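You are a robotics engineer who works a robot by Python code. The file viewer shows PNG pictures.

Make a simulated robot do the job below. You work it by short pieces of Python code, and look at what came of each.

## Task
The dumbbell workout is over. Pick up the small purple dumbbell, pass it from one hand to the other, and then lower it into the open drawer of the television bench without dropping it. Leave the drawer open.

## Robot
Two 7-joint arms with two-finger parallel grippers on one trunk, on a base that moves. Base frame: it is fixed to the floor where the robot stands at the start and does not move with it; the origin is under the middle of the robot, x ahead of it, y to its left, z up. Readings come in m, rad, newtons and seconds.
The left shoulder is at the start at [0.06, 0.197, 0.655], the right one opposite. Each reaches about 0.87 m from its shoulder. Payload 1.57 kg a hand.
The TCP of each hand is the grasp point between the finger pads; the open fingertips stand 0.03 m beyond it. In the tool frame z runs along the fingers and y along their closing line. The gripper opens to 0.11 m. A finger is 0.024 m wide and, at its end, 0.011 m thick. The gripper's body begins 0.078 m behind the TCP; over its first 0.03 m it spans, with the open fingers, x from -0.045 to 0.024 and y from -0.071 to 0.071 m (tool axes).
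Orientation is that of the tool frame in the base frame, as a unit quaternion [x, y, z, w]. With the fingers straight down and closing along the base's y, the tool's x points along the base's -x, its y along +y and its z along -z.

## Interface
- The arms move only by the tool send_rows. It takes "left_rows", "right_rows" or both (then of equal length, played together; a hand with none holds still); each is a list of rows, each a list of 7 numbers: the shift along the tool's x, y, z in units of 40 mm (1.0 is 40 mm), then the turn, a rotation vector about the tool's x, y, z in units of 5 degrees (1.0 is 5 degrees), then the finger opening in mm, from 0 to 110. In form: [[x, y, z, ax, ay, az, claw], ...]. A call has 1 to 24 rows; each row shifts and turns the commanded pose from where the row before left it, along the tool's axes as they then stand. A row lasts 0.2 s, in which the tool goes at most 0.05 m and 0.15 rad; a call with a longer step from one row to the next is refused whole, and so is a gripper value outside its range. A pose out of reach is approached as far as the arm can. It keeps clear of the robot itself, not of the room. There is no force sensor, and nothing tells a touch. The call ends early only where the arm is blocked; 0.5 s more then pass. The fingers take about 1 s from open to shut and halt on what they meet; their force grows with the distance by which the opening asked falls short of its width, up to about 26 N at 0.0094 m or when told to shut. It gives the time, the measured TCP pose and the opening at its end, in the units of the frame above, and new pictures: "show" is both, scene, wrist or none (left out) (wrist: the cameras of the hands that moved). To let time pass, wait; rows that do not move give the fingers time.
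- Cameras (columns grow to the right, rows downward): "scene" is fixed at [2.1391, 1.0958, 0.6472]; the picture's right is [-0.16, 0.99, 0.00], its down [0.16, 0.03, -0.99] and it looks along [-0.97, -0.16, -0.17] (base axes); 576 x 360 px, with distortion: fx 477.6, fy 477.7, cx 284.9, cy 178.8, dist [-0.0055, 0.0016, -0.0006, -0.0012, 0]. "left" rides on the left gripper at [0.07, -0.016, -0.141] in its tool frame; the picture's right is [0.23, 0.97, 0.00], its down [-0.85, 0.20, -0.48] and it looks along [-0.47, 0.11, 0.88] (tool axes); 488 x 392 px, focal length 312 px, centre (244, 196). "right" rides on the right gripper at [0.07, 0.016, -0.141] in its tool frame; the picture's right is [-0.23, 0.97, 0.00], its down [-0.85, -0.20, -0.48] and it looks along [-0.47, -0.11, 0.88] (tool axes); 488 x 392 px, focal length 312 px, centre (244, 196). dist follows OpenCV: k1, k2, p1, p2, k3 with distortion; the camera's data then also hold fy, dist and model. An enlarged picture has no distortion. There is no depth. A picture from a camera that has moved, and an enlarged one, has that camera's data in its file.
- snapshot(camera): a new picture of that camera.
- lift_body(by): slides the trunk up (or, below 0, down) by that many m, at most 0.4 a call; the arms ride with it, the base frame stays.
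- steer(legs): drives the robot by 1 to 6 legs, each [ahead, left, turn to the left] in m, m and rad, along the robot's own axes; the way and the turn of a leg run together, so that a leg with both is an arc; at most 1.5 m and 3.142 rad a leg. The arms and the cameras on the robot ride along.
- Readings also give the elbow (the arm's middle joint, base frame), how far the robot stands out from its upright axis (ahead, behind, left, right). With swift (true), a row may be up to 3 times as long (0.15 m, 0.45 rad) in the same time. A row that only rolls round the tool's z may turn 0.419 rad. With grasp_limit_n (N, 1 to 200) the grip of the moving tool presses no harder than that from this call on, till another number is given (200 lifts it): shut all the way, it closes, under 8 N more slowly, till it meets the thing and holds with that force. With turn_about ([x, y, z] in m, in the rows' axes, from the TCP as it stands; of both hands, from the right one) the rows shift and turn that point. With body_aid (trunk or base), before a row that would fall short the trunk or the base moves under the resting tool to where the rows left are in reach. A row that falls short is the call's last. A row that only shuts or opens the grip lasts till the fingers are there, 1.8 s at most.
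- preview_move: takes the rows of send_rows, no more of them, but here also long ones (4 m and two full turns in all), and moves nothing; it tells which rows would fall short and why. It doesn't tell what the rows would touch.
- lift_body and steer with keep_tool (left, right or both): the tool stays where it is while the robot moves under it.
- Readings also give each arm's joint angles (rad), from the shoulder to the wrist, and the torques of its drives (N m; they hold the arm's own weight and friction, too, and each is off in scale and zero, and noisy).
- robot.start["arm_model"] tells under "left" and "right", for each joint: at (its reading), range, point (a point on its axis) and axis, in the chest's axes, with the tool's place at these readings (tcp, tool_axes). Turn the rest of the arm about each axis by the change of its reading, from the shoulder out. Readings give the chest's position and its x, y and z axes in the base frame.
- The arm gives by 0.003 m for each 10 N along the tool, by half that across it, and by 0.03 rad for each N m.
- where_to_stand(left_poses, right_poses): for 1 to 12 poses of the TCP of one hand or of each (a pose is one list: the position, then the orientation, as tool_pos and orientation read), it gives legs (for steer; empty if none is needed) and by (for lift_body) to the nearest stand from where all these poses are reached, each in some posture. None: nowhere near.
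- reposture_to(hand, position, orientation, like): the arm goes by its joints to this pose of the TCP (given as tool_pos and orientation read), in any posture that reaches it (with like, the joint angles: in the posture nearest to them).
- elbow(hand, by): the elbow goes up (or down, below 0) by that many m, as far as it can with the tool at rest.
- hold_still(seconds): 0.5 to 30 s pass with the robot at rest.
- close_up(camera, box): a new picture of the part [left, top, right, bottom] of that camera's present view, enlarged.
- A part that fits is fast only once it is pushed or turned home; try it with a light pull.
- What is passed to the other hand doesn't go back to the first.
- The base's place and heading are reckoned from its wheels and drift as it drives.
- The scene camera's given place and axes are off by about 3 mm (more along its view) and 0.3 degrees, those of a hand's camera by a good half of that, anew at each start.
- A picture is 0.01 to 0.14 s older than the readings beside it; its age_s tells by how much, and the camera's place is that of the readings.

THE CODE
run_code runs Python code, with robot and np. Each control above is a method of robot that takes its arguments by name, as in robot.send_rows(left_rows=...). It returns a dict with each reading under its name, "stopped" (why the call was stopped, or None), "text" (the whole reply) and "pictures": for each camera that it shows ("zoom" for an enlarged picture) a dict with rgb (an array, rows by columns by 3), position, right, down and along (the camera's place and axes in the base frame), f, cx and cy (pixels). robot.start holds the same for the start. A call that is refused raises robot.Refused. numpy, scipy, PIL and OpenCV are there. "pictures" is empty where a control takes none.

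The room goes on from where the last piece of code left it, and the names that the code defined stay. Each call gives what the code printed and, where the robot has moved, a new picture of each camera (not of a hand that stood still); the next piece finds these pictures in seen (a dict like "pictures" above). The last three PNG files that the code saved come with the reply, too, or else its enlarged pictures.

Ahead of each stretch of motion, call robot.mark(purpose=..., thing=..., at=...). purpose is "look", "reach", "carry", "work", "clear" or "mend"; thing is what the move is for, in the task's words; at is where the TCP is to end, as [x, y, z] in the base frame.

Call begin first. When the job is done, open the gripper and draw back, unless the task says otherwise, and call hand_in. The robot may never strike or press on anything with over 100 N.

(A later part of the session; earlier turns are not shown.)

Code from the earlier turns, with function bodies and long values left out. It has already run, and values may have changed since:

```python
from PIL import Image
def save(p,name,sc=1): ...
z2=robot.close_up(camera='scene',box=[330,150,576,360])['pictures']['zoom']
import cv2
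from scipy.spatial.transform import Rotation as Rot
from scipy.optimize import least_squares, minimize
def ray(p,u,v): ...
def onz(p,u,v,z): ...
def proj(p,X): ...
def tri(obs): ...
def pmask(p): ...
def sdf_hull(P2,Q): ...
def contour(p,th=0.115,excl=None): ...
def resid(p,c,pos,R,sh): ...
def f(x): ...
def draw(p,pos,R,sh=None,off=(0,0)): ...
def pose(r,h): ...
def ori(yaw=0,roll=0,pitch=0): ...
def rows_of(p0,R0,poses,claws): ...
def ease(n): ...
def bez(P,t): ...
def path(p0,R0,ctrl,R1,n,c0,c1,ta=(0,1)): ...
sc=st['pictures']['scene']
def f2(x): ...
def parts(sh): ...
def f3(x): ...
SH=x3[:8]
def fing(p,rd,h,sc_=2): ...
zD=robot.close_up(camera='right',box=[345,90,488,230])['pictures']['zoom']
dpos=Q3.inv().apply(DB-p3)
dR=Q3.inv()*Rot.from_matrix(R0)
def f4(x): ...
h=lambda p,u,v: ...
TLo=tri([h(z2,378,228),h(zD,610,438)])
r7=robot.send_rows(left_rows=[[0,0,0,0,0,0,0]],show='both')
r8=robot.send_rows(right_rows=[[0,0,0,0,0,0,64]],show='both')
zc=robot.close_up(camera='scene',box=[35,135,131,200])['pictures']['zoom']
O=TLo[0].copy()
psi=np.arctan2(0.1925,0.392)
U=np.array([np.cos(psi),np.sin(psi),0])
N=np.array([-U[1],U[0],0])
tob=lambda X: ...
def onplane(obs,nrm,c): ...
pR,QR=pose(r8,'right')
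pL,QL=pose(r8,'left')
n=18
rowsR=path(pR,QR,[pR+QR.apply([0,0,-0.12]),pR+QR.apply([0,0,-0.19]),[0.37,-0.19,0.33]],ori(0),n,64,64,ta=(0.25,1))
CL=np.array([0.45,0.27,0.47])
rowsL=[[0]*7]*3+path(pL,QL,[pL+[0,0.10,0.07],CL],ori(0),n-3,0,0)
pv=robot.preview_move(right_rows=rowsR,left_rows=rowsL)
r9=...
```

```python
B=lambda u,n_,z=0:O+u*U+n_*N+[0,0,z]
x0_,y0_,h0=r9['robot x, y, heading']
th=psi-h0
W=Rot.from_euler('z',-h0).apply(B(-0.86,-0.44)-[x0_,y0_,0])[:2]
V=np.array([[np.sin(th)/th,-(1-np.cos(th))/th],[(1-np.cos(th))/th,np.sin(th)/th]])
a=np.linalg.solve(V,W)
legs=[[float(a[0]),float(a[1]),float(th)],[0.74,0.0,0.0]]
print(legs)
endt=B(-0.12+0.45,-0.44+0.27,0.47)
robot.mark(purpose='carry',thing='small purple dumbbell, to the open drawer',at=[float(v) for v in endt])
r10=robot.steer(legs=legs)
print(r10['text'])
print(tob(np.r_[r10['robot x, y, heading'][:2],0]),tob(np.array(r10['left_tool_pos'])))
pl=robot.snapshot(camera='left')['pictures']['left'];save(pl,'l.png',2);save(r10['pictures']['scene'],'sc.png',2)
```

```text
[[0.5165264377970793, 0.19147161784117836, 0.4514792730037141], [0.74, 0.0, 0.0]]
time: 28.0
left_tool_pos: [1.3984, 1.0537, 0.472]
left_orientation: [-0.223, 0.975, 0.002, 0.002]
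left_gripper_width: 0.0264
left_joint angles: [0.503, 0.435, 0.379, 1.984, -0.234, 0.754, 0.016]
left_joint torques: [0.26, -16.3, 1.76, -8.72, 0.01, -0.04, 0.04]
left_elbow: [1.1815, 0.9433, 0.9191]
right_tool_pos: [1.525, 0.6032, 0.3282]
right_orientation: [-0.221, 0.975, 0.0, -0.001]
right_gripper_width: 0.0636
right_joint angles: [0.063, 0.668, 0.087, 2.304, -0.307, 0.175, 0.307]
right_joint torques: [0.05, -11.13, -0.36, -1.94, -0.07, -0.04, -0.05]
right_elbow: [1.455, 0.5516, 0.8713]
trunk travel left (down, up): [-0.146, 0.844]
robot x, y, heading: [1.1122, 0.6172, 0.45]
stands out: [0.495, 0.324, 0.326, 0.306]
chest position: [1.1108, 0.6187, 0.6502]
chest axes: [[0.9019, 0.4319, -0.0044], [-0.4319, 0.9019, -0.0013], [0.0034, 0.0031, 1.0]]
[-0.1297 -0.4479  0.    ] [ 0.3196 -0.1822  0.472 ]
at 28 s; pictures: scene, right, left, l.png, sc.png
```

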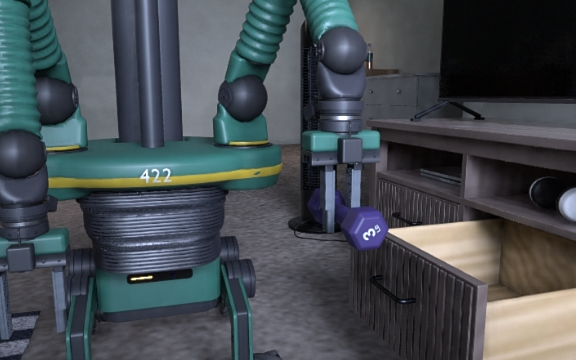

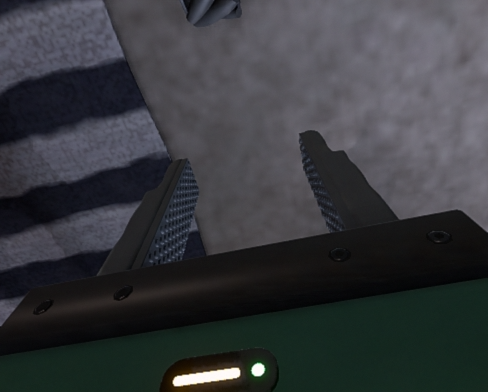

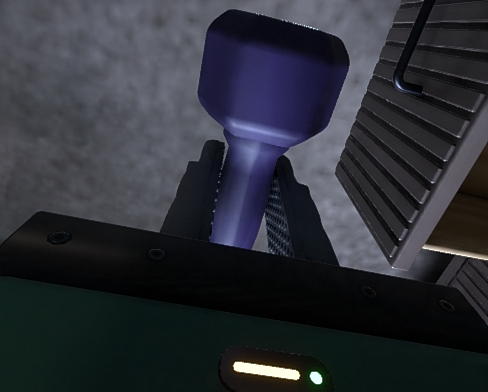

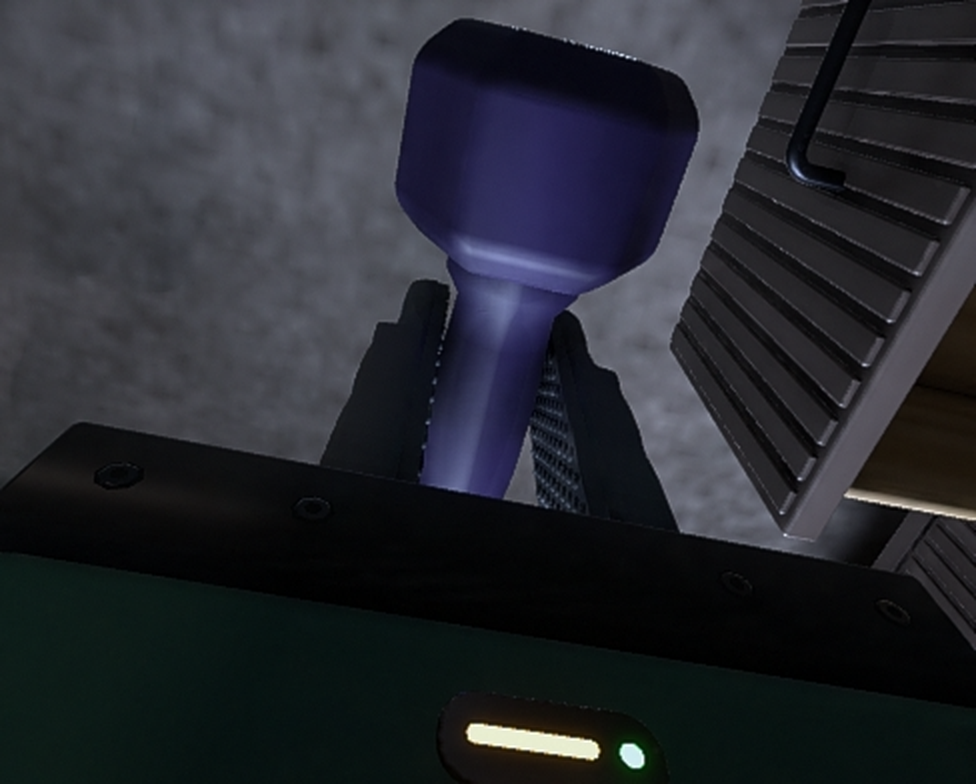

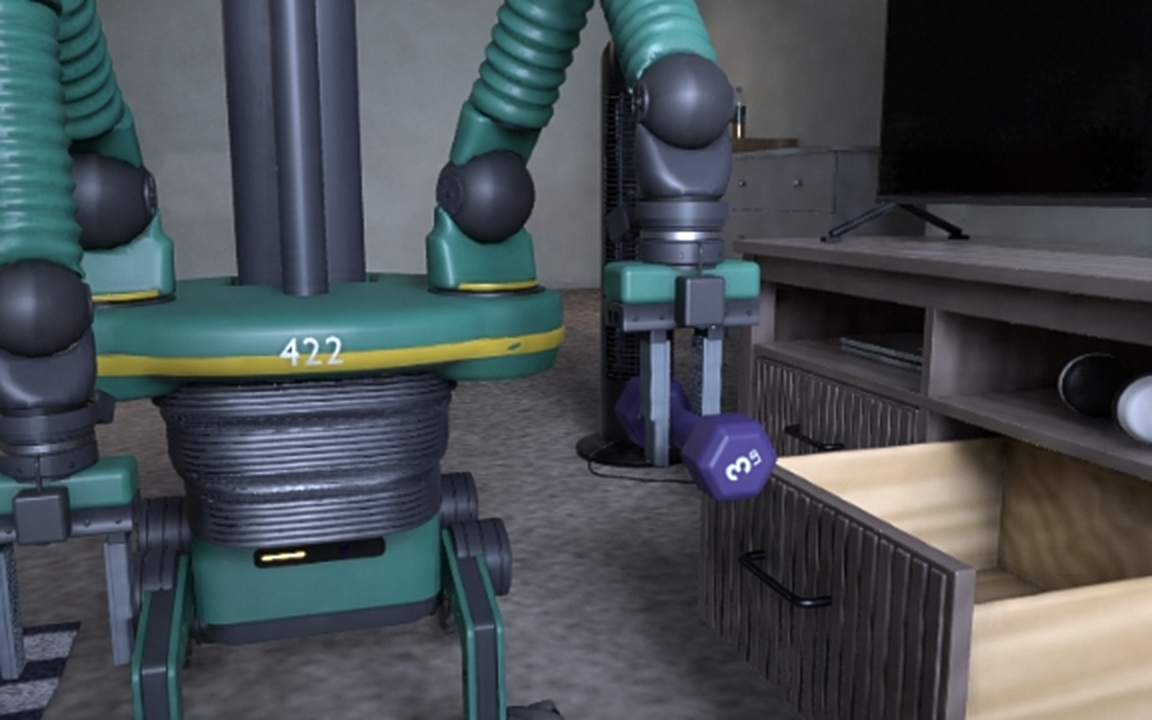

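```python
print('TRo',tob(onz(*h(pl,783,536),0.3725)),'TRi',tob(onz(*h(pl,816,541),0.3725)),'BRo',tob(onz(*h(pl,671,346),0.1434)))
print('inner edge',tob(onz(*h(pl,975,300),0.3725)),tob(onz(*h(pl,850,485),0.3725)),'side top',tob(onz(*h(pl,848,492),0.341)),tob(onz(*h(pl,974,513),0.341)))
zs=robot.close_up(camera='scene',box=[280,170,420,260])['pictures']['zoom']
zL=robot.close_up(camera='left',box=[150,0,400,250])['pictures']['zoom']
pL,QL=pose(r10,'left')
p7R,Q7R=pose(r7,'right');p7L,Q7L=pose(r7,'left')
lpos=Q7L.inv().apply(p7R+Q7R.apply(dpos)-p7L);lR=Q7L.inv()*Q7R*dR
cL=contour(zL,0.11);cL=cL[(cL[:,1]<225)&(cL[:,1]>75)]
cs=contour(zs,0.13);cs=cs[(cs[:,0]>330)|((cs[:,1]>230)&(cs[:,0]>255))]
def f5(x):
    P=pL+QL.apply(lpos+x[:3]);R=(QL*Rot.from_rotvec(x[3:6])*lR).as_matrix()
    return np.r_[resid(zL,cL,P,R,SH),resid(zs,cs,P+x[6:9],R,SH),x[:3]/0.002*2,x[3:6]/0.05*2,x[6:9]/[0.02,0.02,0.003]*2]
r=least_squares(f5,np.zeros(9),loss='soft_l1',x_scale=[0.001]*3+[0.01]*3+[0.001]*3);x=r.x;print(lpos,x.round(4),np.std(r.fun))
P=pL+QL.apply(lpos+x[:3]);R=(QL*Rot.from_rotvec(x[3:6])*lR).as_matrix()
print(R.round(3),P-pL)
a=draw(zs,P+x[6:9],R);b=draw(zL,P,R)
Image.fromarray(np.hstack([np.pad(a,((0,34),(0,0),(0,0))),b])).resize((1596,588)).save('m.png')
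```

```text
TRo [ 0.4257 -0.0054  0.3725] TRi [0.4251 0.0125 0.3725] BRo [ 0.4244 -0.0032  0.1434]
inner edge [0.292  0.0155 0.3725] [0.389  0.0119 0.3725] side top [0.412  0.0407 0.341 ] [0.41   0.1167 0.341 ]
[-0.01459267 -0.00115924  0.00319925] [-0.0037  0.0044  0.0015  0.0034 -0.016  -0.0332  0.0004  0.0064 -0.0014] 2.103772345855693
[[ 0.884  0.223  0.41 ]
 [ 0.467 -0.437 -0.769]
 [ 0.007  0.872 -0.49 ]] [ 0.01509961  0.01088287 -0.00458086]
at 28 s; pictures: m.png
```

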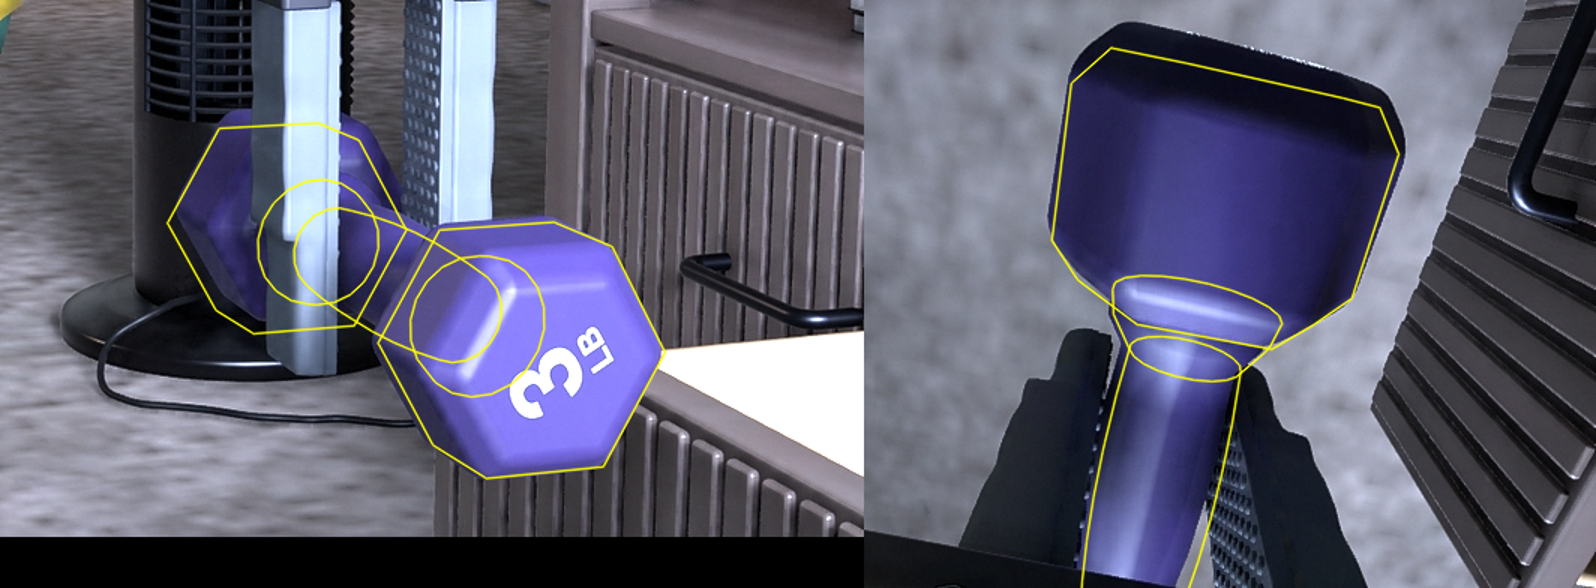

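```python
T=B(0.195,0.15,0.385)
rows=path(pL,QL,[B(0.24,0.05,0.48),B(0.195,0.15,0.49),T],ori(psi),15,0,0)
pv=robot.preview_move(left_rows=rows+[[0,0,5.0,0,0,0,0]]);print(pv['text'])
print([tob(bez([pL,B(0.24,0.05,0.48),B(0.195,0.15,0.49),T],t))[1:] for t in ease(15)])
if pv['text'].startswith('every row'):
    robot.mark(purpose='carry',thing='small purple dumbbell, into the open drawer',at=[float(T[0]),float(T[1]),0.193])
    r11=robot.send_rows(left_rows=rows,show='both')
    print(r11['text'])
    pl=r11['pictures']['left'];save(pl,'l.png',2)
    zs=robot.close_up(camera='scene',box=[340,150,576,360])['pictures']['zoom'];save(zs,'z.png',2)
```

```text
max step 0.048235003248084704 0.0009227905577202674
every row is in reach
[array([-0.1747,  0.4723]), array([-0.1529,  0.473 ]), array([-0.1193,  0.4742]), array([-0.0777,  0.4756]), array([-0.0323,  0.4765]), array([0.0124, 0.4762]), array([0.0531, 0.4734]), array([0.087 , 0.4674]), array([0.1129, 0.4575]), array([0.1307, 0.444 ]), array([0.1416, 0.4282]), array([0.1472, 0.412 ]), array([0.1494, 0.398 ]), array([0.15  , 0.3884]), array([0.15 , 0.385])]
time: 32.0
left_tool_pos: [1.1388, 1.2971, 0.3861]
left_orientation: [-0.23, 0.973, 0.0, 0.0]
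left_gripper_width: 0.0261
left_joint angles: [1.155, 0.815, 0.222, 1.616, -0.239, 0.735, -0.806]
left_joint torques: [0.2, -21.35, 1.93, -8.45, 0.1, 0.0, 0.01]
left_elbow: [1.0762, 1.0688, 0.8364]
right_tool_pos: [1.5246, 0.6044, 0.3291]
right_orientation: [-0.221, 0.975, 0.0, 0.001]
right_gripper_width: 0.0636
right_joint angles: [0.066, 0.672, 0.087, 2.302, -0.307, 0.173, 0.305]
right_joint torques: [0.22, -11.29, -0.23, -2.16, -0.11, -0.01, -0.03]
right_elbow: [1.4508, 0.5509, 0.874]
left joints allow a turn about the tool's z of: [2.618, -4.712]
trunk travel left (down, up): [-0.146, 0.844]
robot x, y, heading: [1.1117, 0.617, 0.45]
stands out: [0.417, 0.325, 0.658, 0.306]
chest position: [1.1098, 0.6184, 0.6501]
chest axes: [[0.9019, 0.4319, -0.0029], [-0.4319, 0.9019, -0.0037], [0.001, 0.0045, 1.0]]
at 32 s; pictures: scene, left, l.png, z.png
```

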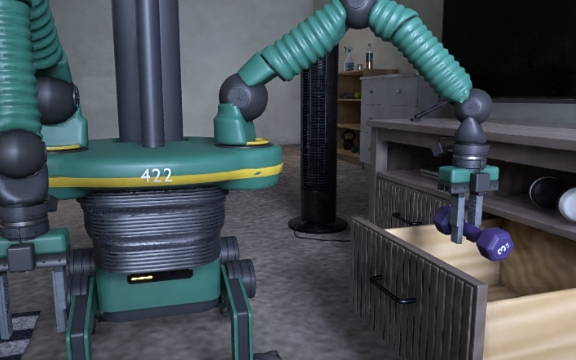

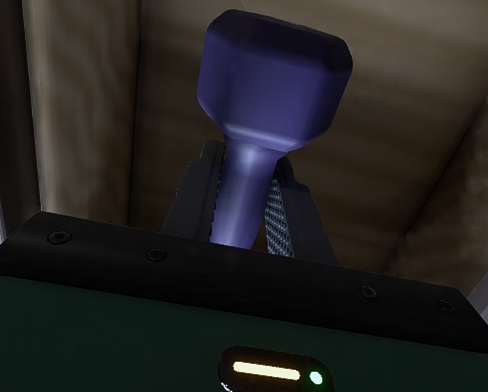

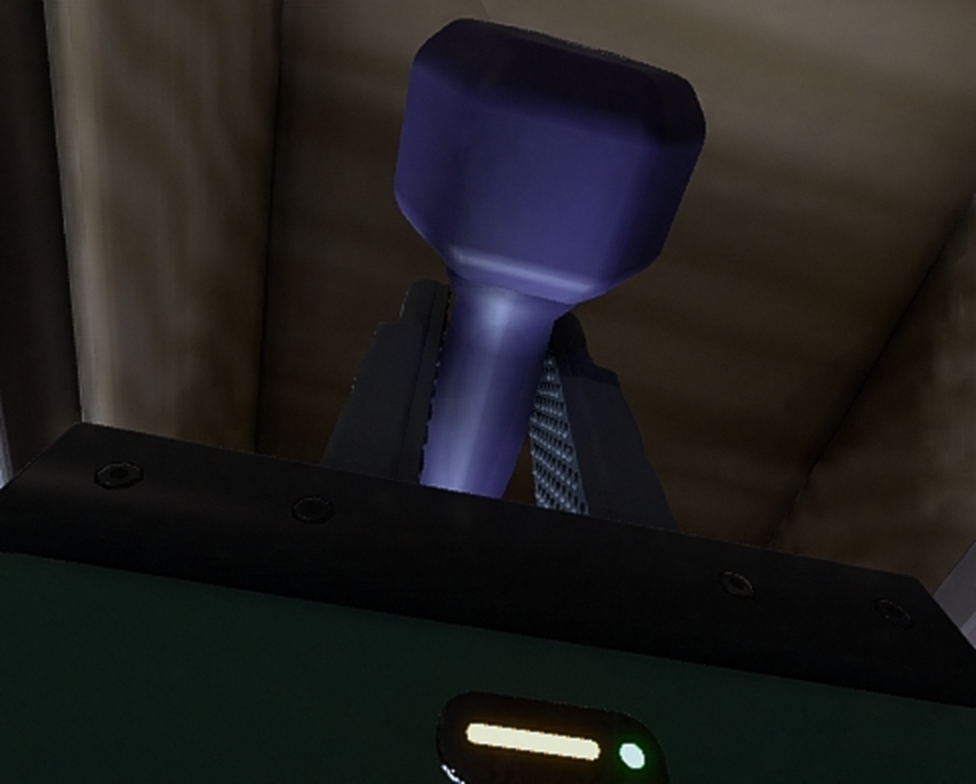

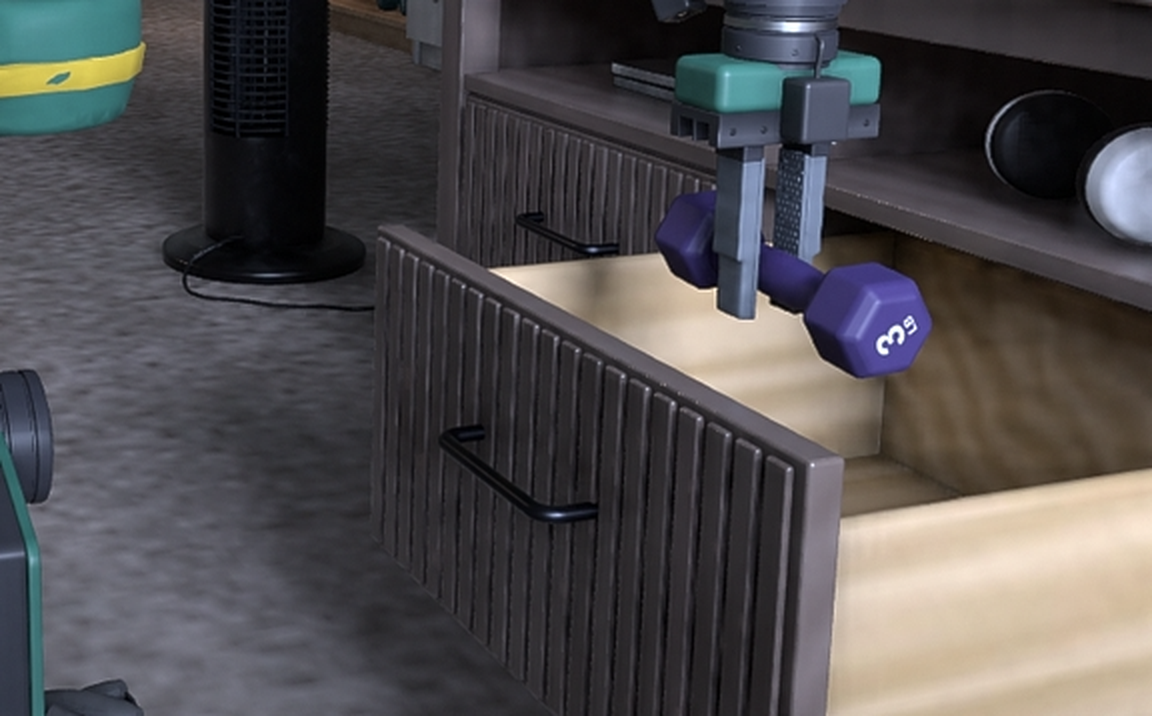

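```python
pL,QL=pose(r11,'left')
print('front floor edge',tob(onz(*h(pl,281,20),0.163)),tob(onz(*h(pl,257,440),0.163)),'back',tob(onz(*h(pl,970,205),0.163)),tob(onz(*h(pl,772,540),0.163)))
dz=0.196-pL[2]
n=14;t=np.arange(1,n+1)/n;sfr=1-(1-t)**3*(1+3*t)
rows=rows_of(pL,QL,[(pL+[0,0,dz*q],QL) for q in sfr],[0]*n)
print(np.round(np.array(rows)[:,2]*40,1))
r12=robot.send_rows(left_rows=rows,show='both')
print(r12['text'])
pl=r12['pictures']['left'];save(pl,'l.png',2)
```

```text
front floor edge [0.1347 0.028  0.163 ] [0.3922 0.0313 0.163 ] back [0.1345 0.4186 0.163 ] [0.3921 0.4201 0.163 ]
[ 5.3 13.8 19.5 22.8 24.  23.5 21.7 18.8 15.3 11.4  7.7  4.3  1.7  0.3]
time: 34.9
left_tool_pos: [1.1405, 1.2979, 0.1962]
left_orientation: [-0.225, 0.974, 0.0, 0.001]
left_gripper_width: 0.0261
left_joint angles: [1.089, 1.293, 0.136, 1.388, -0.286, 0.471, -0.789]
left_joint torques: [0.55, -23.43, 1.6, -5.96, 0.01, -0.08, 0.0]
left_elbow: [1.0956, 1.1251, 0.7025]
right_tool_pos: [1.5246, 0.6044, 0.329]
right_orientation: [-0.221, 0.975, 0.0, 0.001]
right_gripper_width: 0.0636
right_joint angles: [0.066, 0.672, 0.087, 2.302, -0.307, 0.173, 0.305]
right_joint torques: [0.39, -11.34, -0.5, -2.01, -0.09, 0.02, 0.01]
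right_elbow: [1.4508, 0.5509, 0.874]
left joints allow a turn about the tool's z of: [2.618, -4.712]
trunk travel left (down, up): [-0.146, 0.844]
robot x, y, heading: [1.1117, 0.617, 0.45]
stands out: [0.417, 0.325, 0.657, 0.306]
chest position: [1.1098, 0.6186, 0.6501]
chest axes: [[0.9019, 0.4319, -0.0031], [-0.4319, 0.9019, -0.004], [0.0011, 0.0049, 1.0]]
at 35 s; pictures: scene, left, l.png
```

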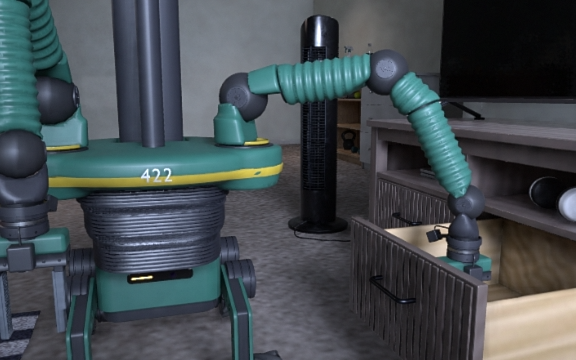

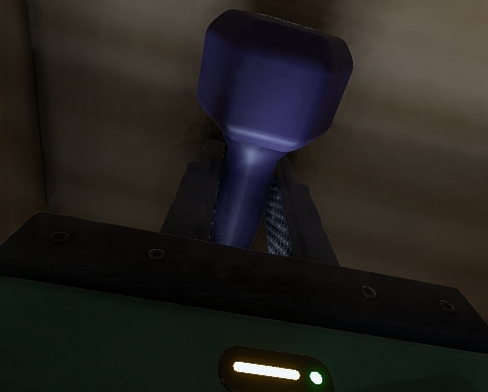

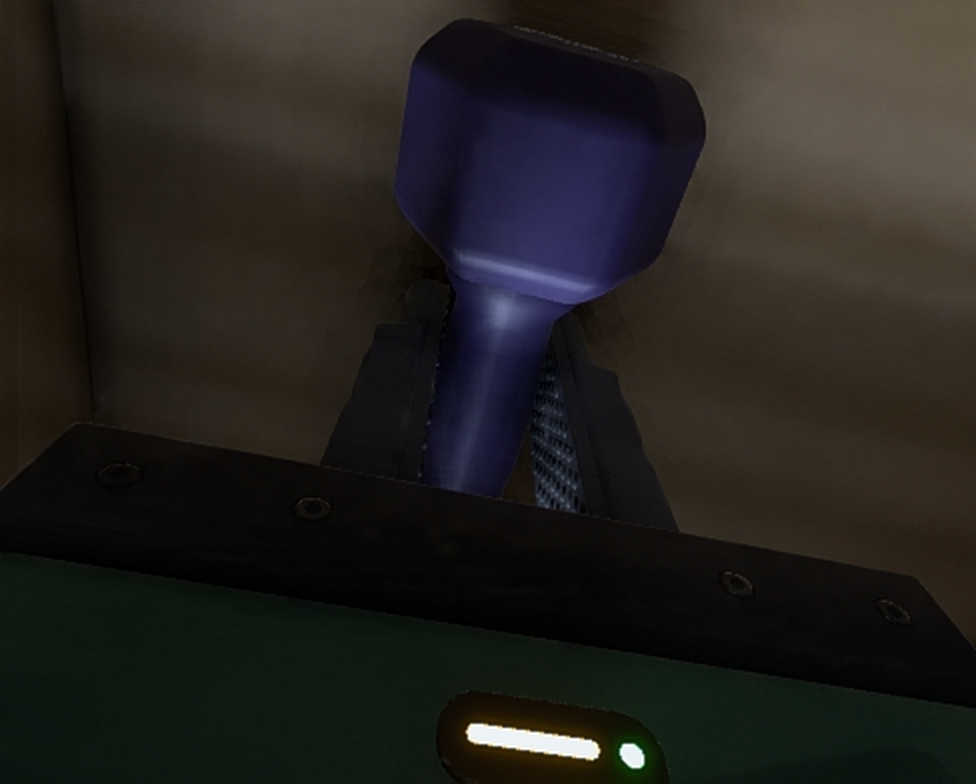

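```python
pa=r11['pictures']['left'];pb=r12['pictures']['left']
def edgepts(p,pts,w=7):
    g=cv2.GaussianBlur(p['rgb'].astype(float).sum(-1),(0,0),0.8);out=[]
    (u0,v0),(u1,v1)=pts
    for v in range(int(v0),int(v1),12):
        u=int(u0+(u1-u0)*(v-v0)/(v1-v0));s_=g[v-2:v+3,u-w:u+w+1].mean(0);out.append((u-w+np.argmin(s_),v))
    return out
ea=edgepts(pa,[(140,10),(128,220)],4);eb=edgepts(pb,[(28,10),(46,200)],4)
for z in (0.150,0.155,0.16,0.165):
    print(z,np.median([tob(onz(pa,u,v,z))[1] for u,v in ea]),np.median([tob(onz(pb,u,v,z))[1] for u,v in eb]))
print([tob(onz(pa,u,v,0.16))[:2] for u,v in ea[::4]],[tob(onz(pb,u,v,0.16))[:2] for u,v in eb[::4]])
```

```text
0.15 0.02565 0.02375
0.155 0.0271 0.02665
0.16 0.02855 0.0296
0.165 0.029949999999999997 0.0325
[array([0.1353, 0.0259]), array([0.1807, 0.0282]), array([0.2332, 0.0287]), array([0.294 , 0.0292]), array([0.3651, 0.0297])] [array([0.1417, 0.0283]), array([0.1635, 0.0297]), array([0.1888, 0.0296]), array([0.218, 0.03 ])]
at 35 s; pictures: none, as the robot has not moved
```

```python
robot.mark(purpose='carry',thing='small purple dumbbell, onto the drawer floor',at=[float(T[0]),float(T[1]),0.187])
r13=robot.send_rows(left_rows=[[0,0,d/40,0,0,0,0] for d in (2,3,2.5,1.5)],show='both')
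print(r13['text'])
save(r13['pictures']['left'],'l.png',2)
```

```text
time: 36.1
left_tool_pos: [1.1398, 1.2957, 0.1906]
left_orientation: [-0.224, 0.975, 0.002, 0.009]
left_gripper_width: 0.0262
left_joint angles: [1.108, 1.312, 0.147, 1.381, -0.286, 0.456, -0.806]
left_joint torques: [-0.8, -20.02, 3.56, -6.2, 0.26, -0.62, 0.03]
left_elbow: [1.0899, 1.1292, 0.6982]
right_tool_pos: [1.5245, 0.6043, 0.329]
right_orientation: [-0.221, 0.975, 0.0, 0.0]
right_gripper_width: 0.0636
right_joint angles: [0.065, 0.674, 0.087, 2.302, -0.307, 0.173, 0.305]
right_joint torques: [0.34, -11.76, -0.64, -2.43, -0.16, 0.04, 0.01]
right_elbow: [1.4508, 0.5509, 0.874]
left joints allow a turn about the tool's z of: [2.618, -4.712]
trunk travel left (down, up): [-0.146, 0.844]
robot x, y, heading: [1.1117, 0.617, 0.45]
stands out: [0.417, 0.325, 0.657, 0.306]
chest position: [1.1088, 0.6173, 0.6499]
chest axes: [[0.9019, 0.4319, -0.0023], [-0.432, 0.9019, -0.0028], [0.0009, 0.0035, 1.0]]
at 36 s; pictures: scene, left, l.png
```

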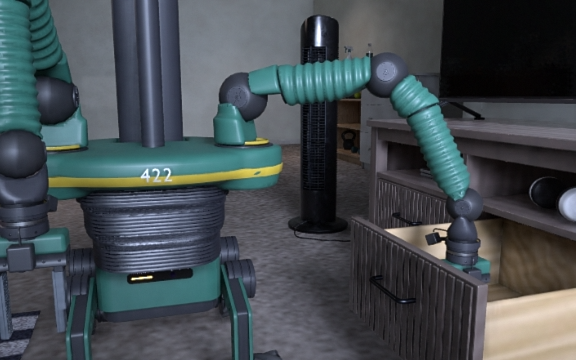

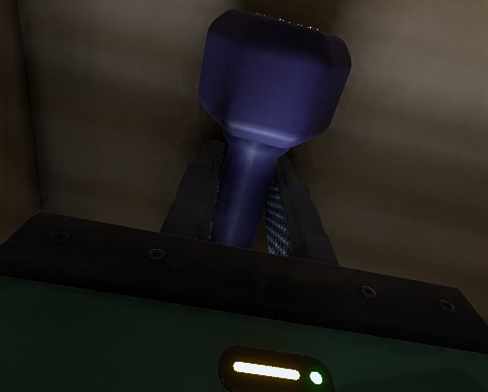

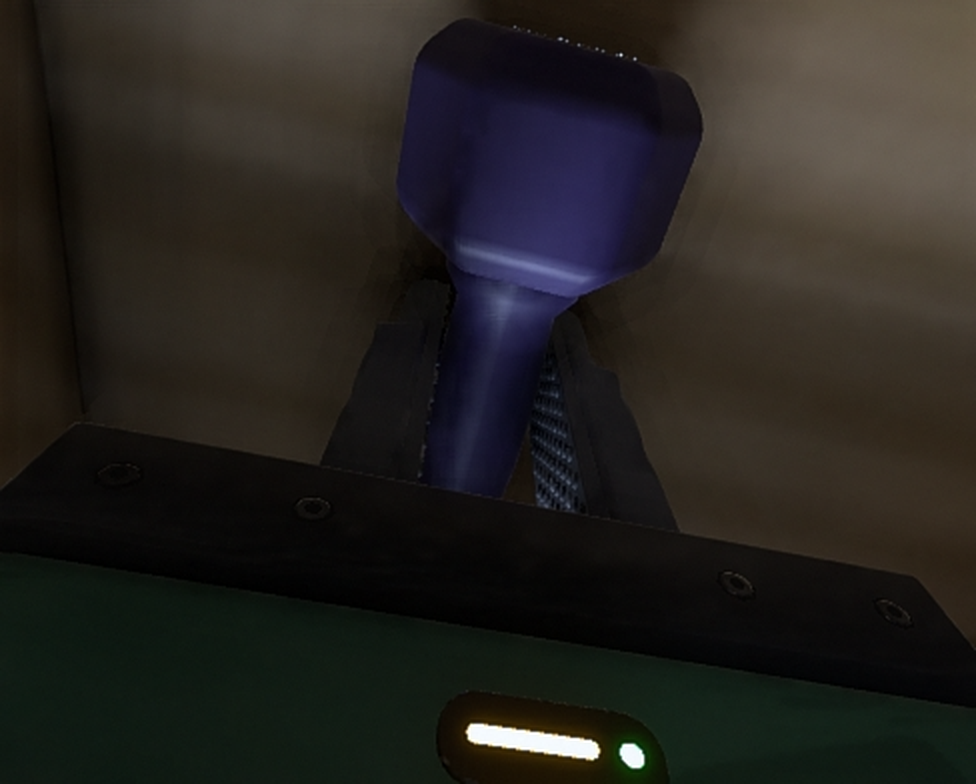

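```python
r14=robot.send_rows(left_rows=[[0,0,d/40,0,0,0,0] for d in (1.7,1.3)],show='wrist')
print(r14['text'])
```

```text
time: 36.8
left_tool_pos: [1.1377, 1.2966, 0.1881]
left_orientation: [-0.225, 0.974, -0.001, 0.008]
left_gripper_width: 0.0262
left_joint angles: [1.11, 1.321, 0.148, 1.368, -0.286, 0.464, -0.81]
left_joint torques: [-0.99, -20.21, 2.69, -6.78, 0.28, -1.22, -0.04]
left_elbow: [1.0888, 1.1281, 0.6949]
right_tool_pos: [1.5246, 0.6041, 0.3291]
right_orientation: [-0.221, 0.975, 0.0, 0.0]
right_gripper_width: 0.0636
right_joint angles: [0.065, 0.674, 0.087, 2.302, -0.307, 0.173, 0.305]
right_joint torques: [-0.32, -10.82, -0.47, -2.31, -0.12, -0.01, 0.02]
right_elbow: [1.4508, 0.5509, 0.874]
left joints allow a turn about the tool's z of: [2.618, -4.712]
trunk travel left (down, up): [-0.146, 0.844]
robot x, y, heading: [1.1117, 0.617, 0.45]
stands out: [0.417, 0.325, 0.658, 0.306]
chest position: [1.1089, 0.617, 0.6499]
chest axes: [[0.9019, 0.4319, -0.002], [-0.4319, 0.9019, -0.0023], [0.0008, 0.0029, 1.0]]
at 37 s; pictures: scene
```

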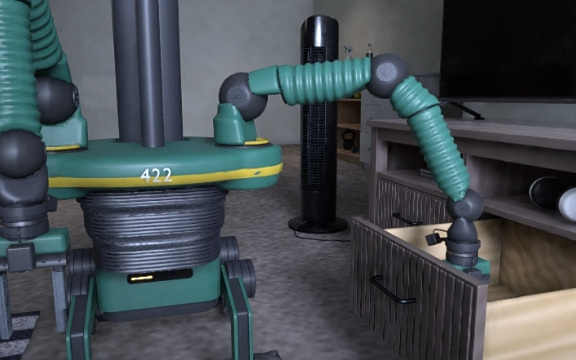

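```python
pc=r14['pictures']['left'];save(pc,'l.png',2)
am=robot.start['arm_model']['left']
def jac(rd):
    q=np.array(rd['left_joint angles'])-am['at'];Rm=np.eye(3);t=np.zeros(3);ax_=[];pt=[]
    for a,p_,d in zip(am['axis'],am['point'],q):
        a=np.array(a);p_=np.array(p_);ax_.append(Rm@a);pt.append(Rm@p_+t)
        Rj=Rot.from_rotvec(a*d).as_matrix();t=Rm@(p_-Rj@p_)+t;Rm=Rm@Rj
    tcp=Rm@am['tcp']+t
    return np.array([np.r_[np.cross(a,tcp-p_),a] for a,p_ in zip(ax_,pt)])
for rd in (r13,r14):
    dt=np.array(rd['left_joint torques'])-r12['left_joint torques'];J=jac(rd)
    w=1/np.array([.5,.5,.4,.3,.1,.1,.05])
    print(np.linalg.lstsq(J*w[:,None],-dt*w,rcond=None)[0].round(2))
ed=lambda p:cv2.Canny(cv2.GaussianBlur(np.clip(p['rgb']*3.,0,255).astype(np.uint8),(0,0),1),30,60)
Image.fromarray(np.dstack([ed(r7['pictures']['left']),ed(pc),ed(r12['pictures']['left'])])[:260,150:400]).resize((1000,1040),0).save('m.png')
```

```text
[-6.83 -3.82 10.68  0.97 -0.76 -0.  ]
[-6.37 -5.14 12.13  0.83 -0.27  0.05]
at 37 s; pictures: l.png, m.png
```

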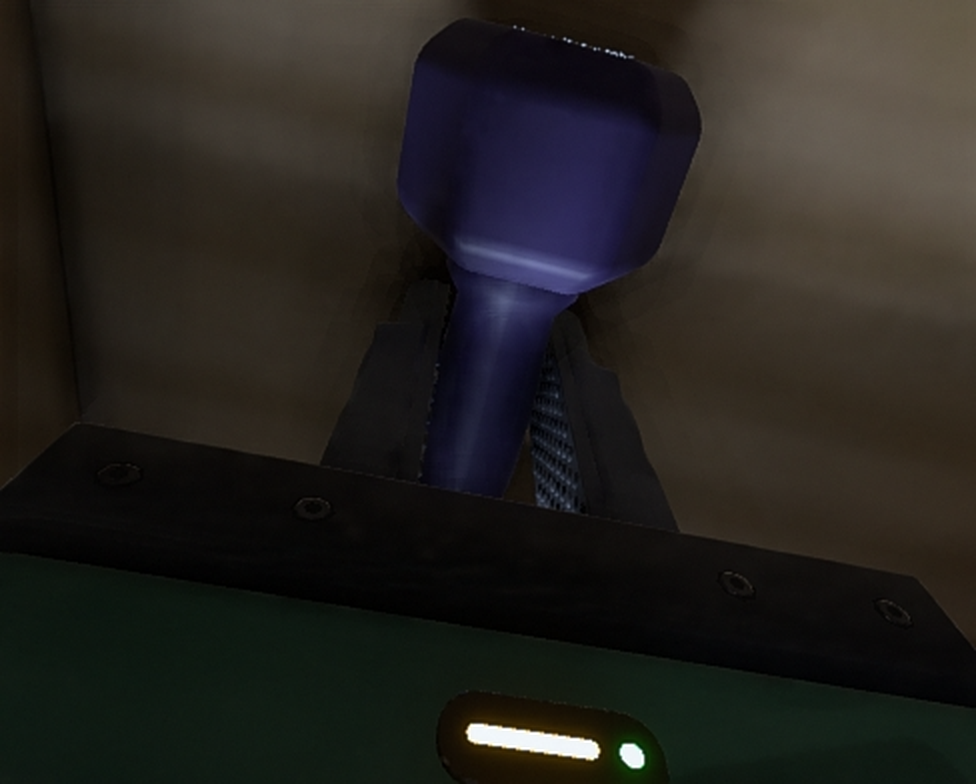

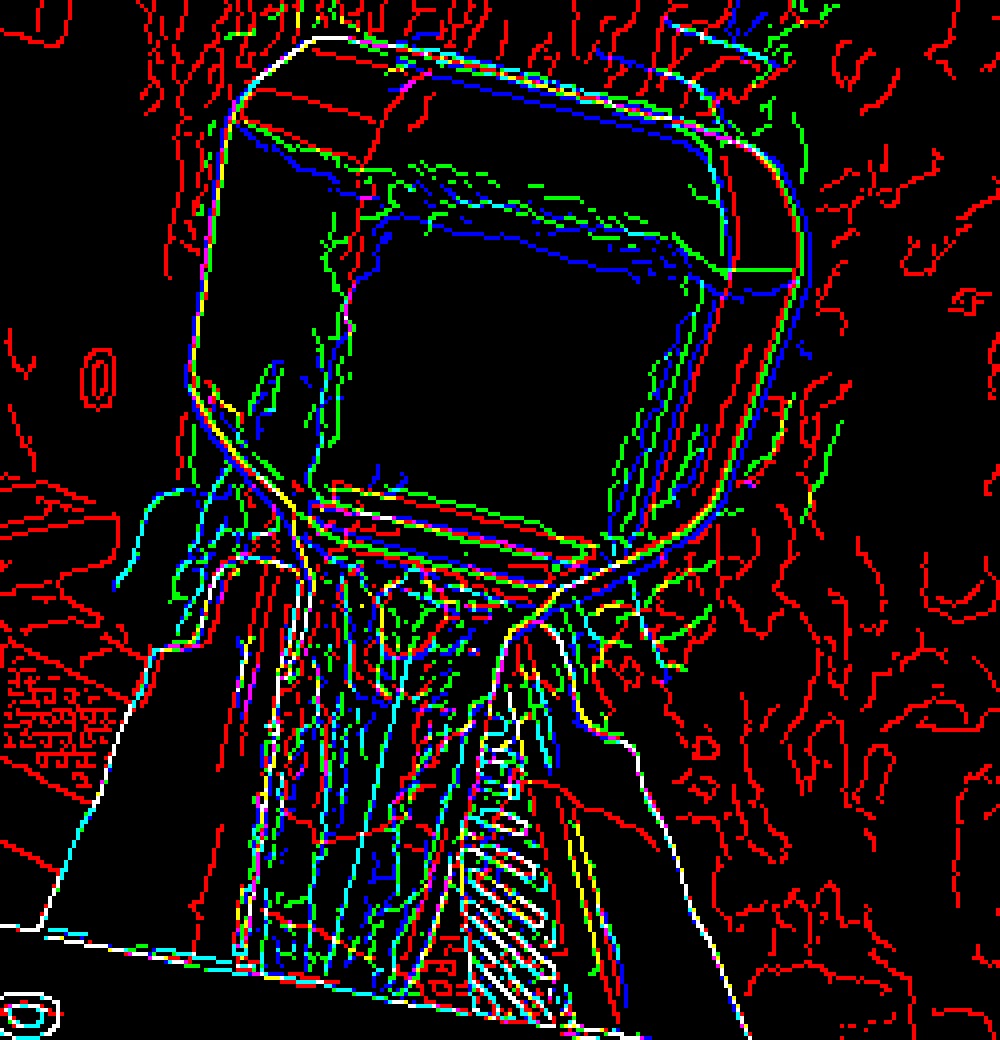

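```python
E=B(0.195,0.06,0.49)
robot.mark(purpose='clear',thing='small purple dumbbell',at=[float(v) for v in E])
r15=robot.send_rows(left_rows=[[0,0,0,0,0,0,64]],show='wrist')
print(r15['left_gripper_width'],r15['left_tool_pos'],r15['stopped'])
save(r15['pictures']['left'],'l0.png')
assert r15['left_gripper_width']>0.055
pL,QL=pose(r15,'left')
rows=path(pL,QL,[pL+[0,0,0.12],pL+[0,0,0.30],E],ori(psi),13,64,90)
r16=robot.send_rows(left_rows=rows,show='both')
print(r16['text'])
Image.fromarray(np.clip(r16['pictures']['left']['rgb']*1.8,0,255).astype(np.uint8)).resize((976,784),Image.LANCZOS).save('l.png')
zs=robot.close_up(camera='scene',box=[330,150,576,360])['pictures']['zoom']
Image.fromarray(np.hstack([z2['rgb'],zs['rgb']])).save('z.png')
```

```text
0.0644 [1.1408, 1.2988, 0.1869] None
max step 0.0462503410834956 0.0005806083683509233
time: 41.5
left_tool_pos: [1.1777, 1.2143, 0.4869]
left_orientation: [-0.229, 0.973, 0.001, 0.002]
left_gripper_width: 0.0895
left_joint angles: [1.117, 0.429, 0.291, 1.922, -0.164, 0.806, -0.723]
left_joint torques: [0.01, -11.3, 0.6, -5.16, -0.1, -0.02, 0.0]
left_elbow: [1.0909, 0.9802, 0.9176]
right_tool_pos: [1.5246, 0.6041, 0.3291]
right_orientation: [-0.221, 0.975, 0.0, 0.0]
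right_gripper_width: 0.0636
right_joint angles: [0.063, 0.67, 0.087, 2.302, -0.307, 0.175, 0.307]
right_joint torques: [0.01, -11.93, -0.36, -2.65, -0.09, 0.0, -0.03]
right_elbow: [1.4506, 0.5467, 0.8722]
left joints allow a turn about the tool's z of: [2.967, -4.712]
trunk travel left (down, up): [-0.146, 0.844]
robot x, y, heading: [1.1117, 0.617, 0.45]
stands out: [0.417, 0.325, 0.57, 0.306]
chest position: [1.1097, 0.6175, 0.6499]
chest axes: [[0.9019, 0.4319, -0.0018], [-0.4319, 0.9019, -0.0012], [0.0011, 0.0018, 1.0]]
at 42 s; pictures: scene, left, l0.png, l.png, z.png
```

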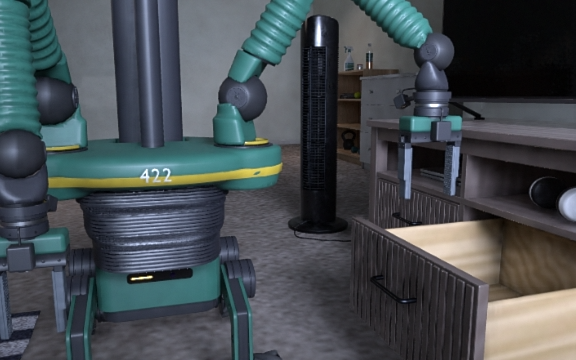

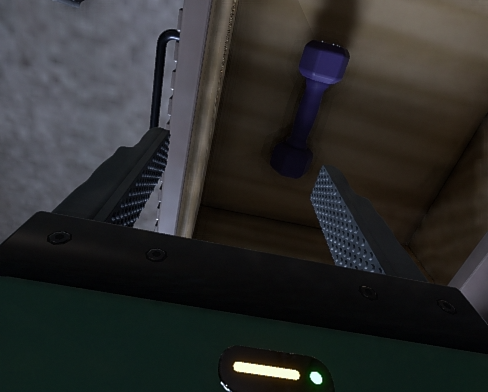

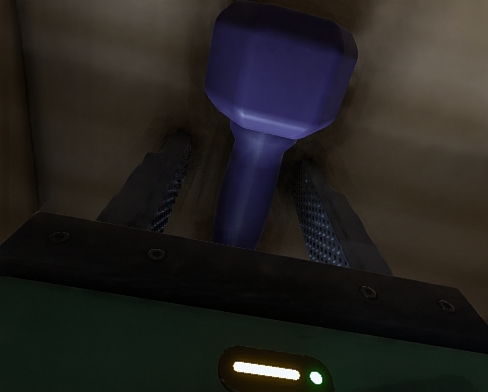

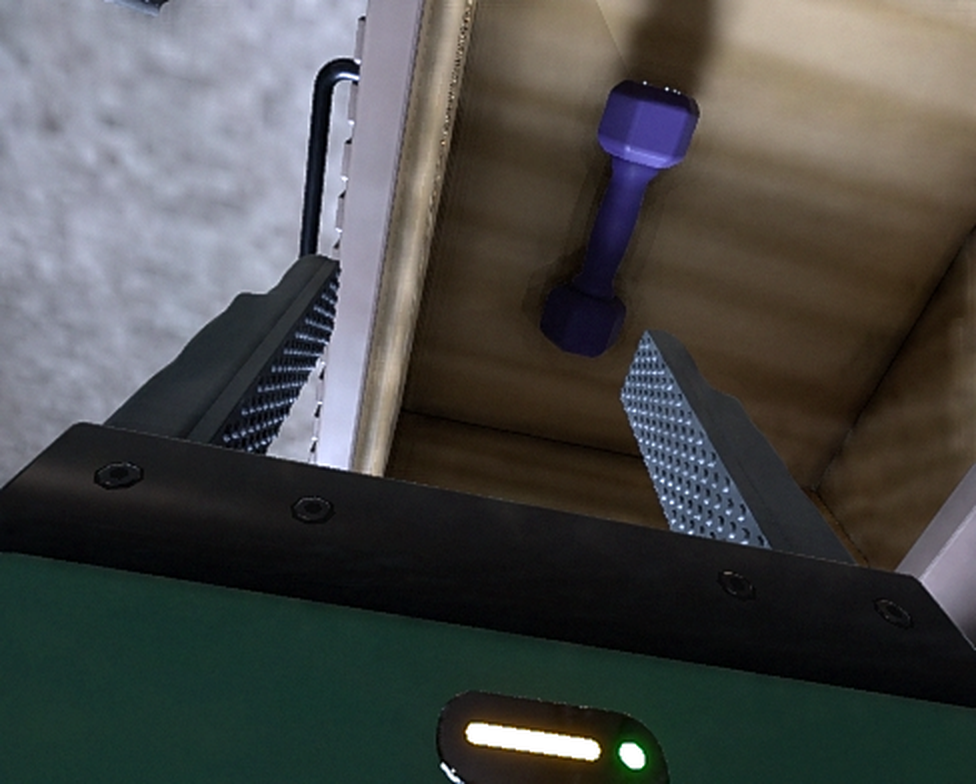

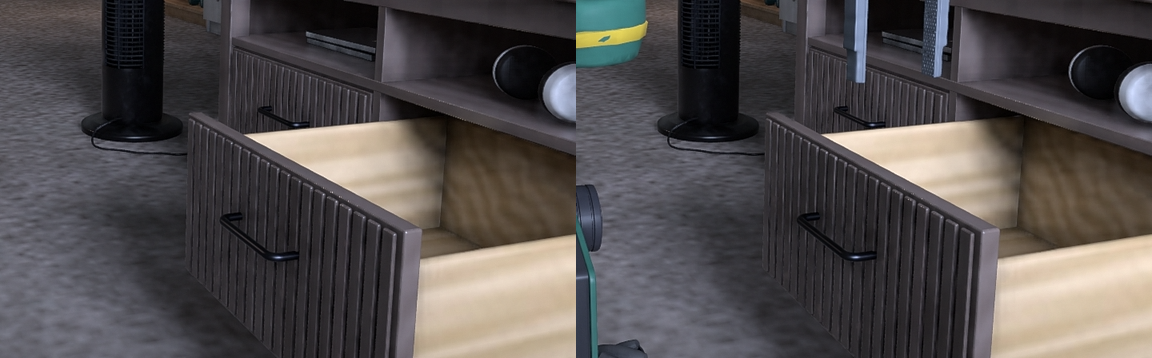

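Request:
hand_in()

```text
Handed in.
```

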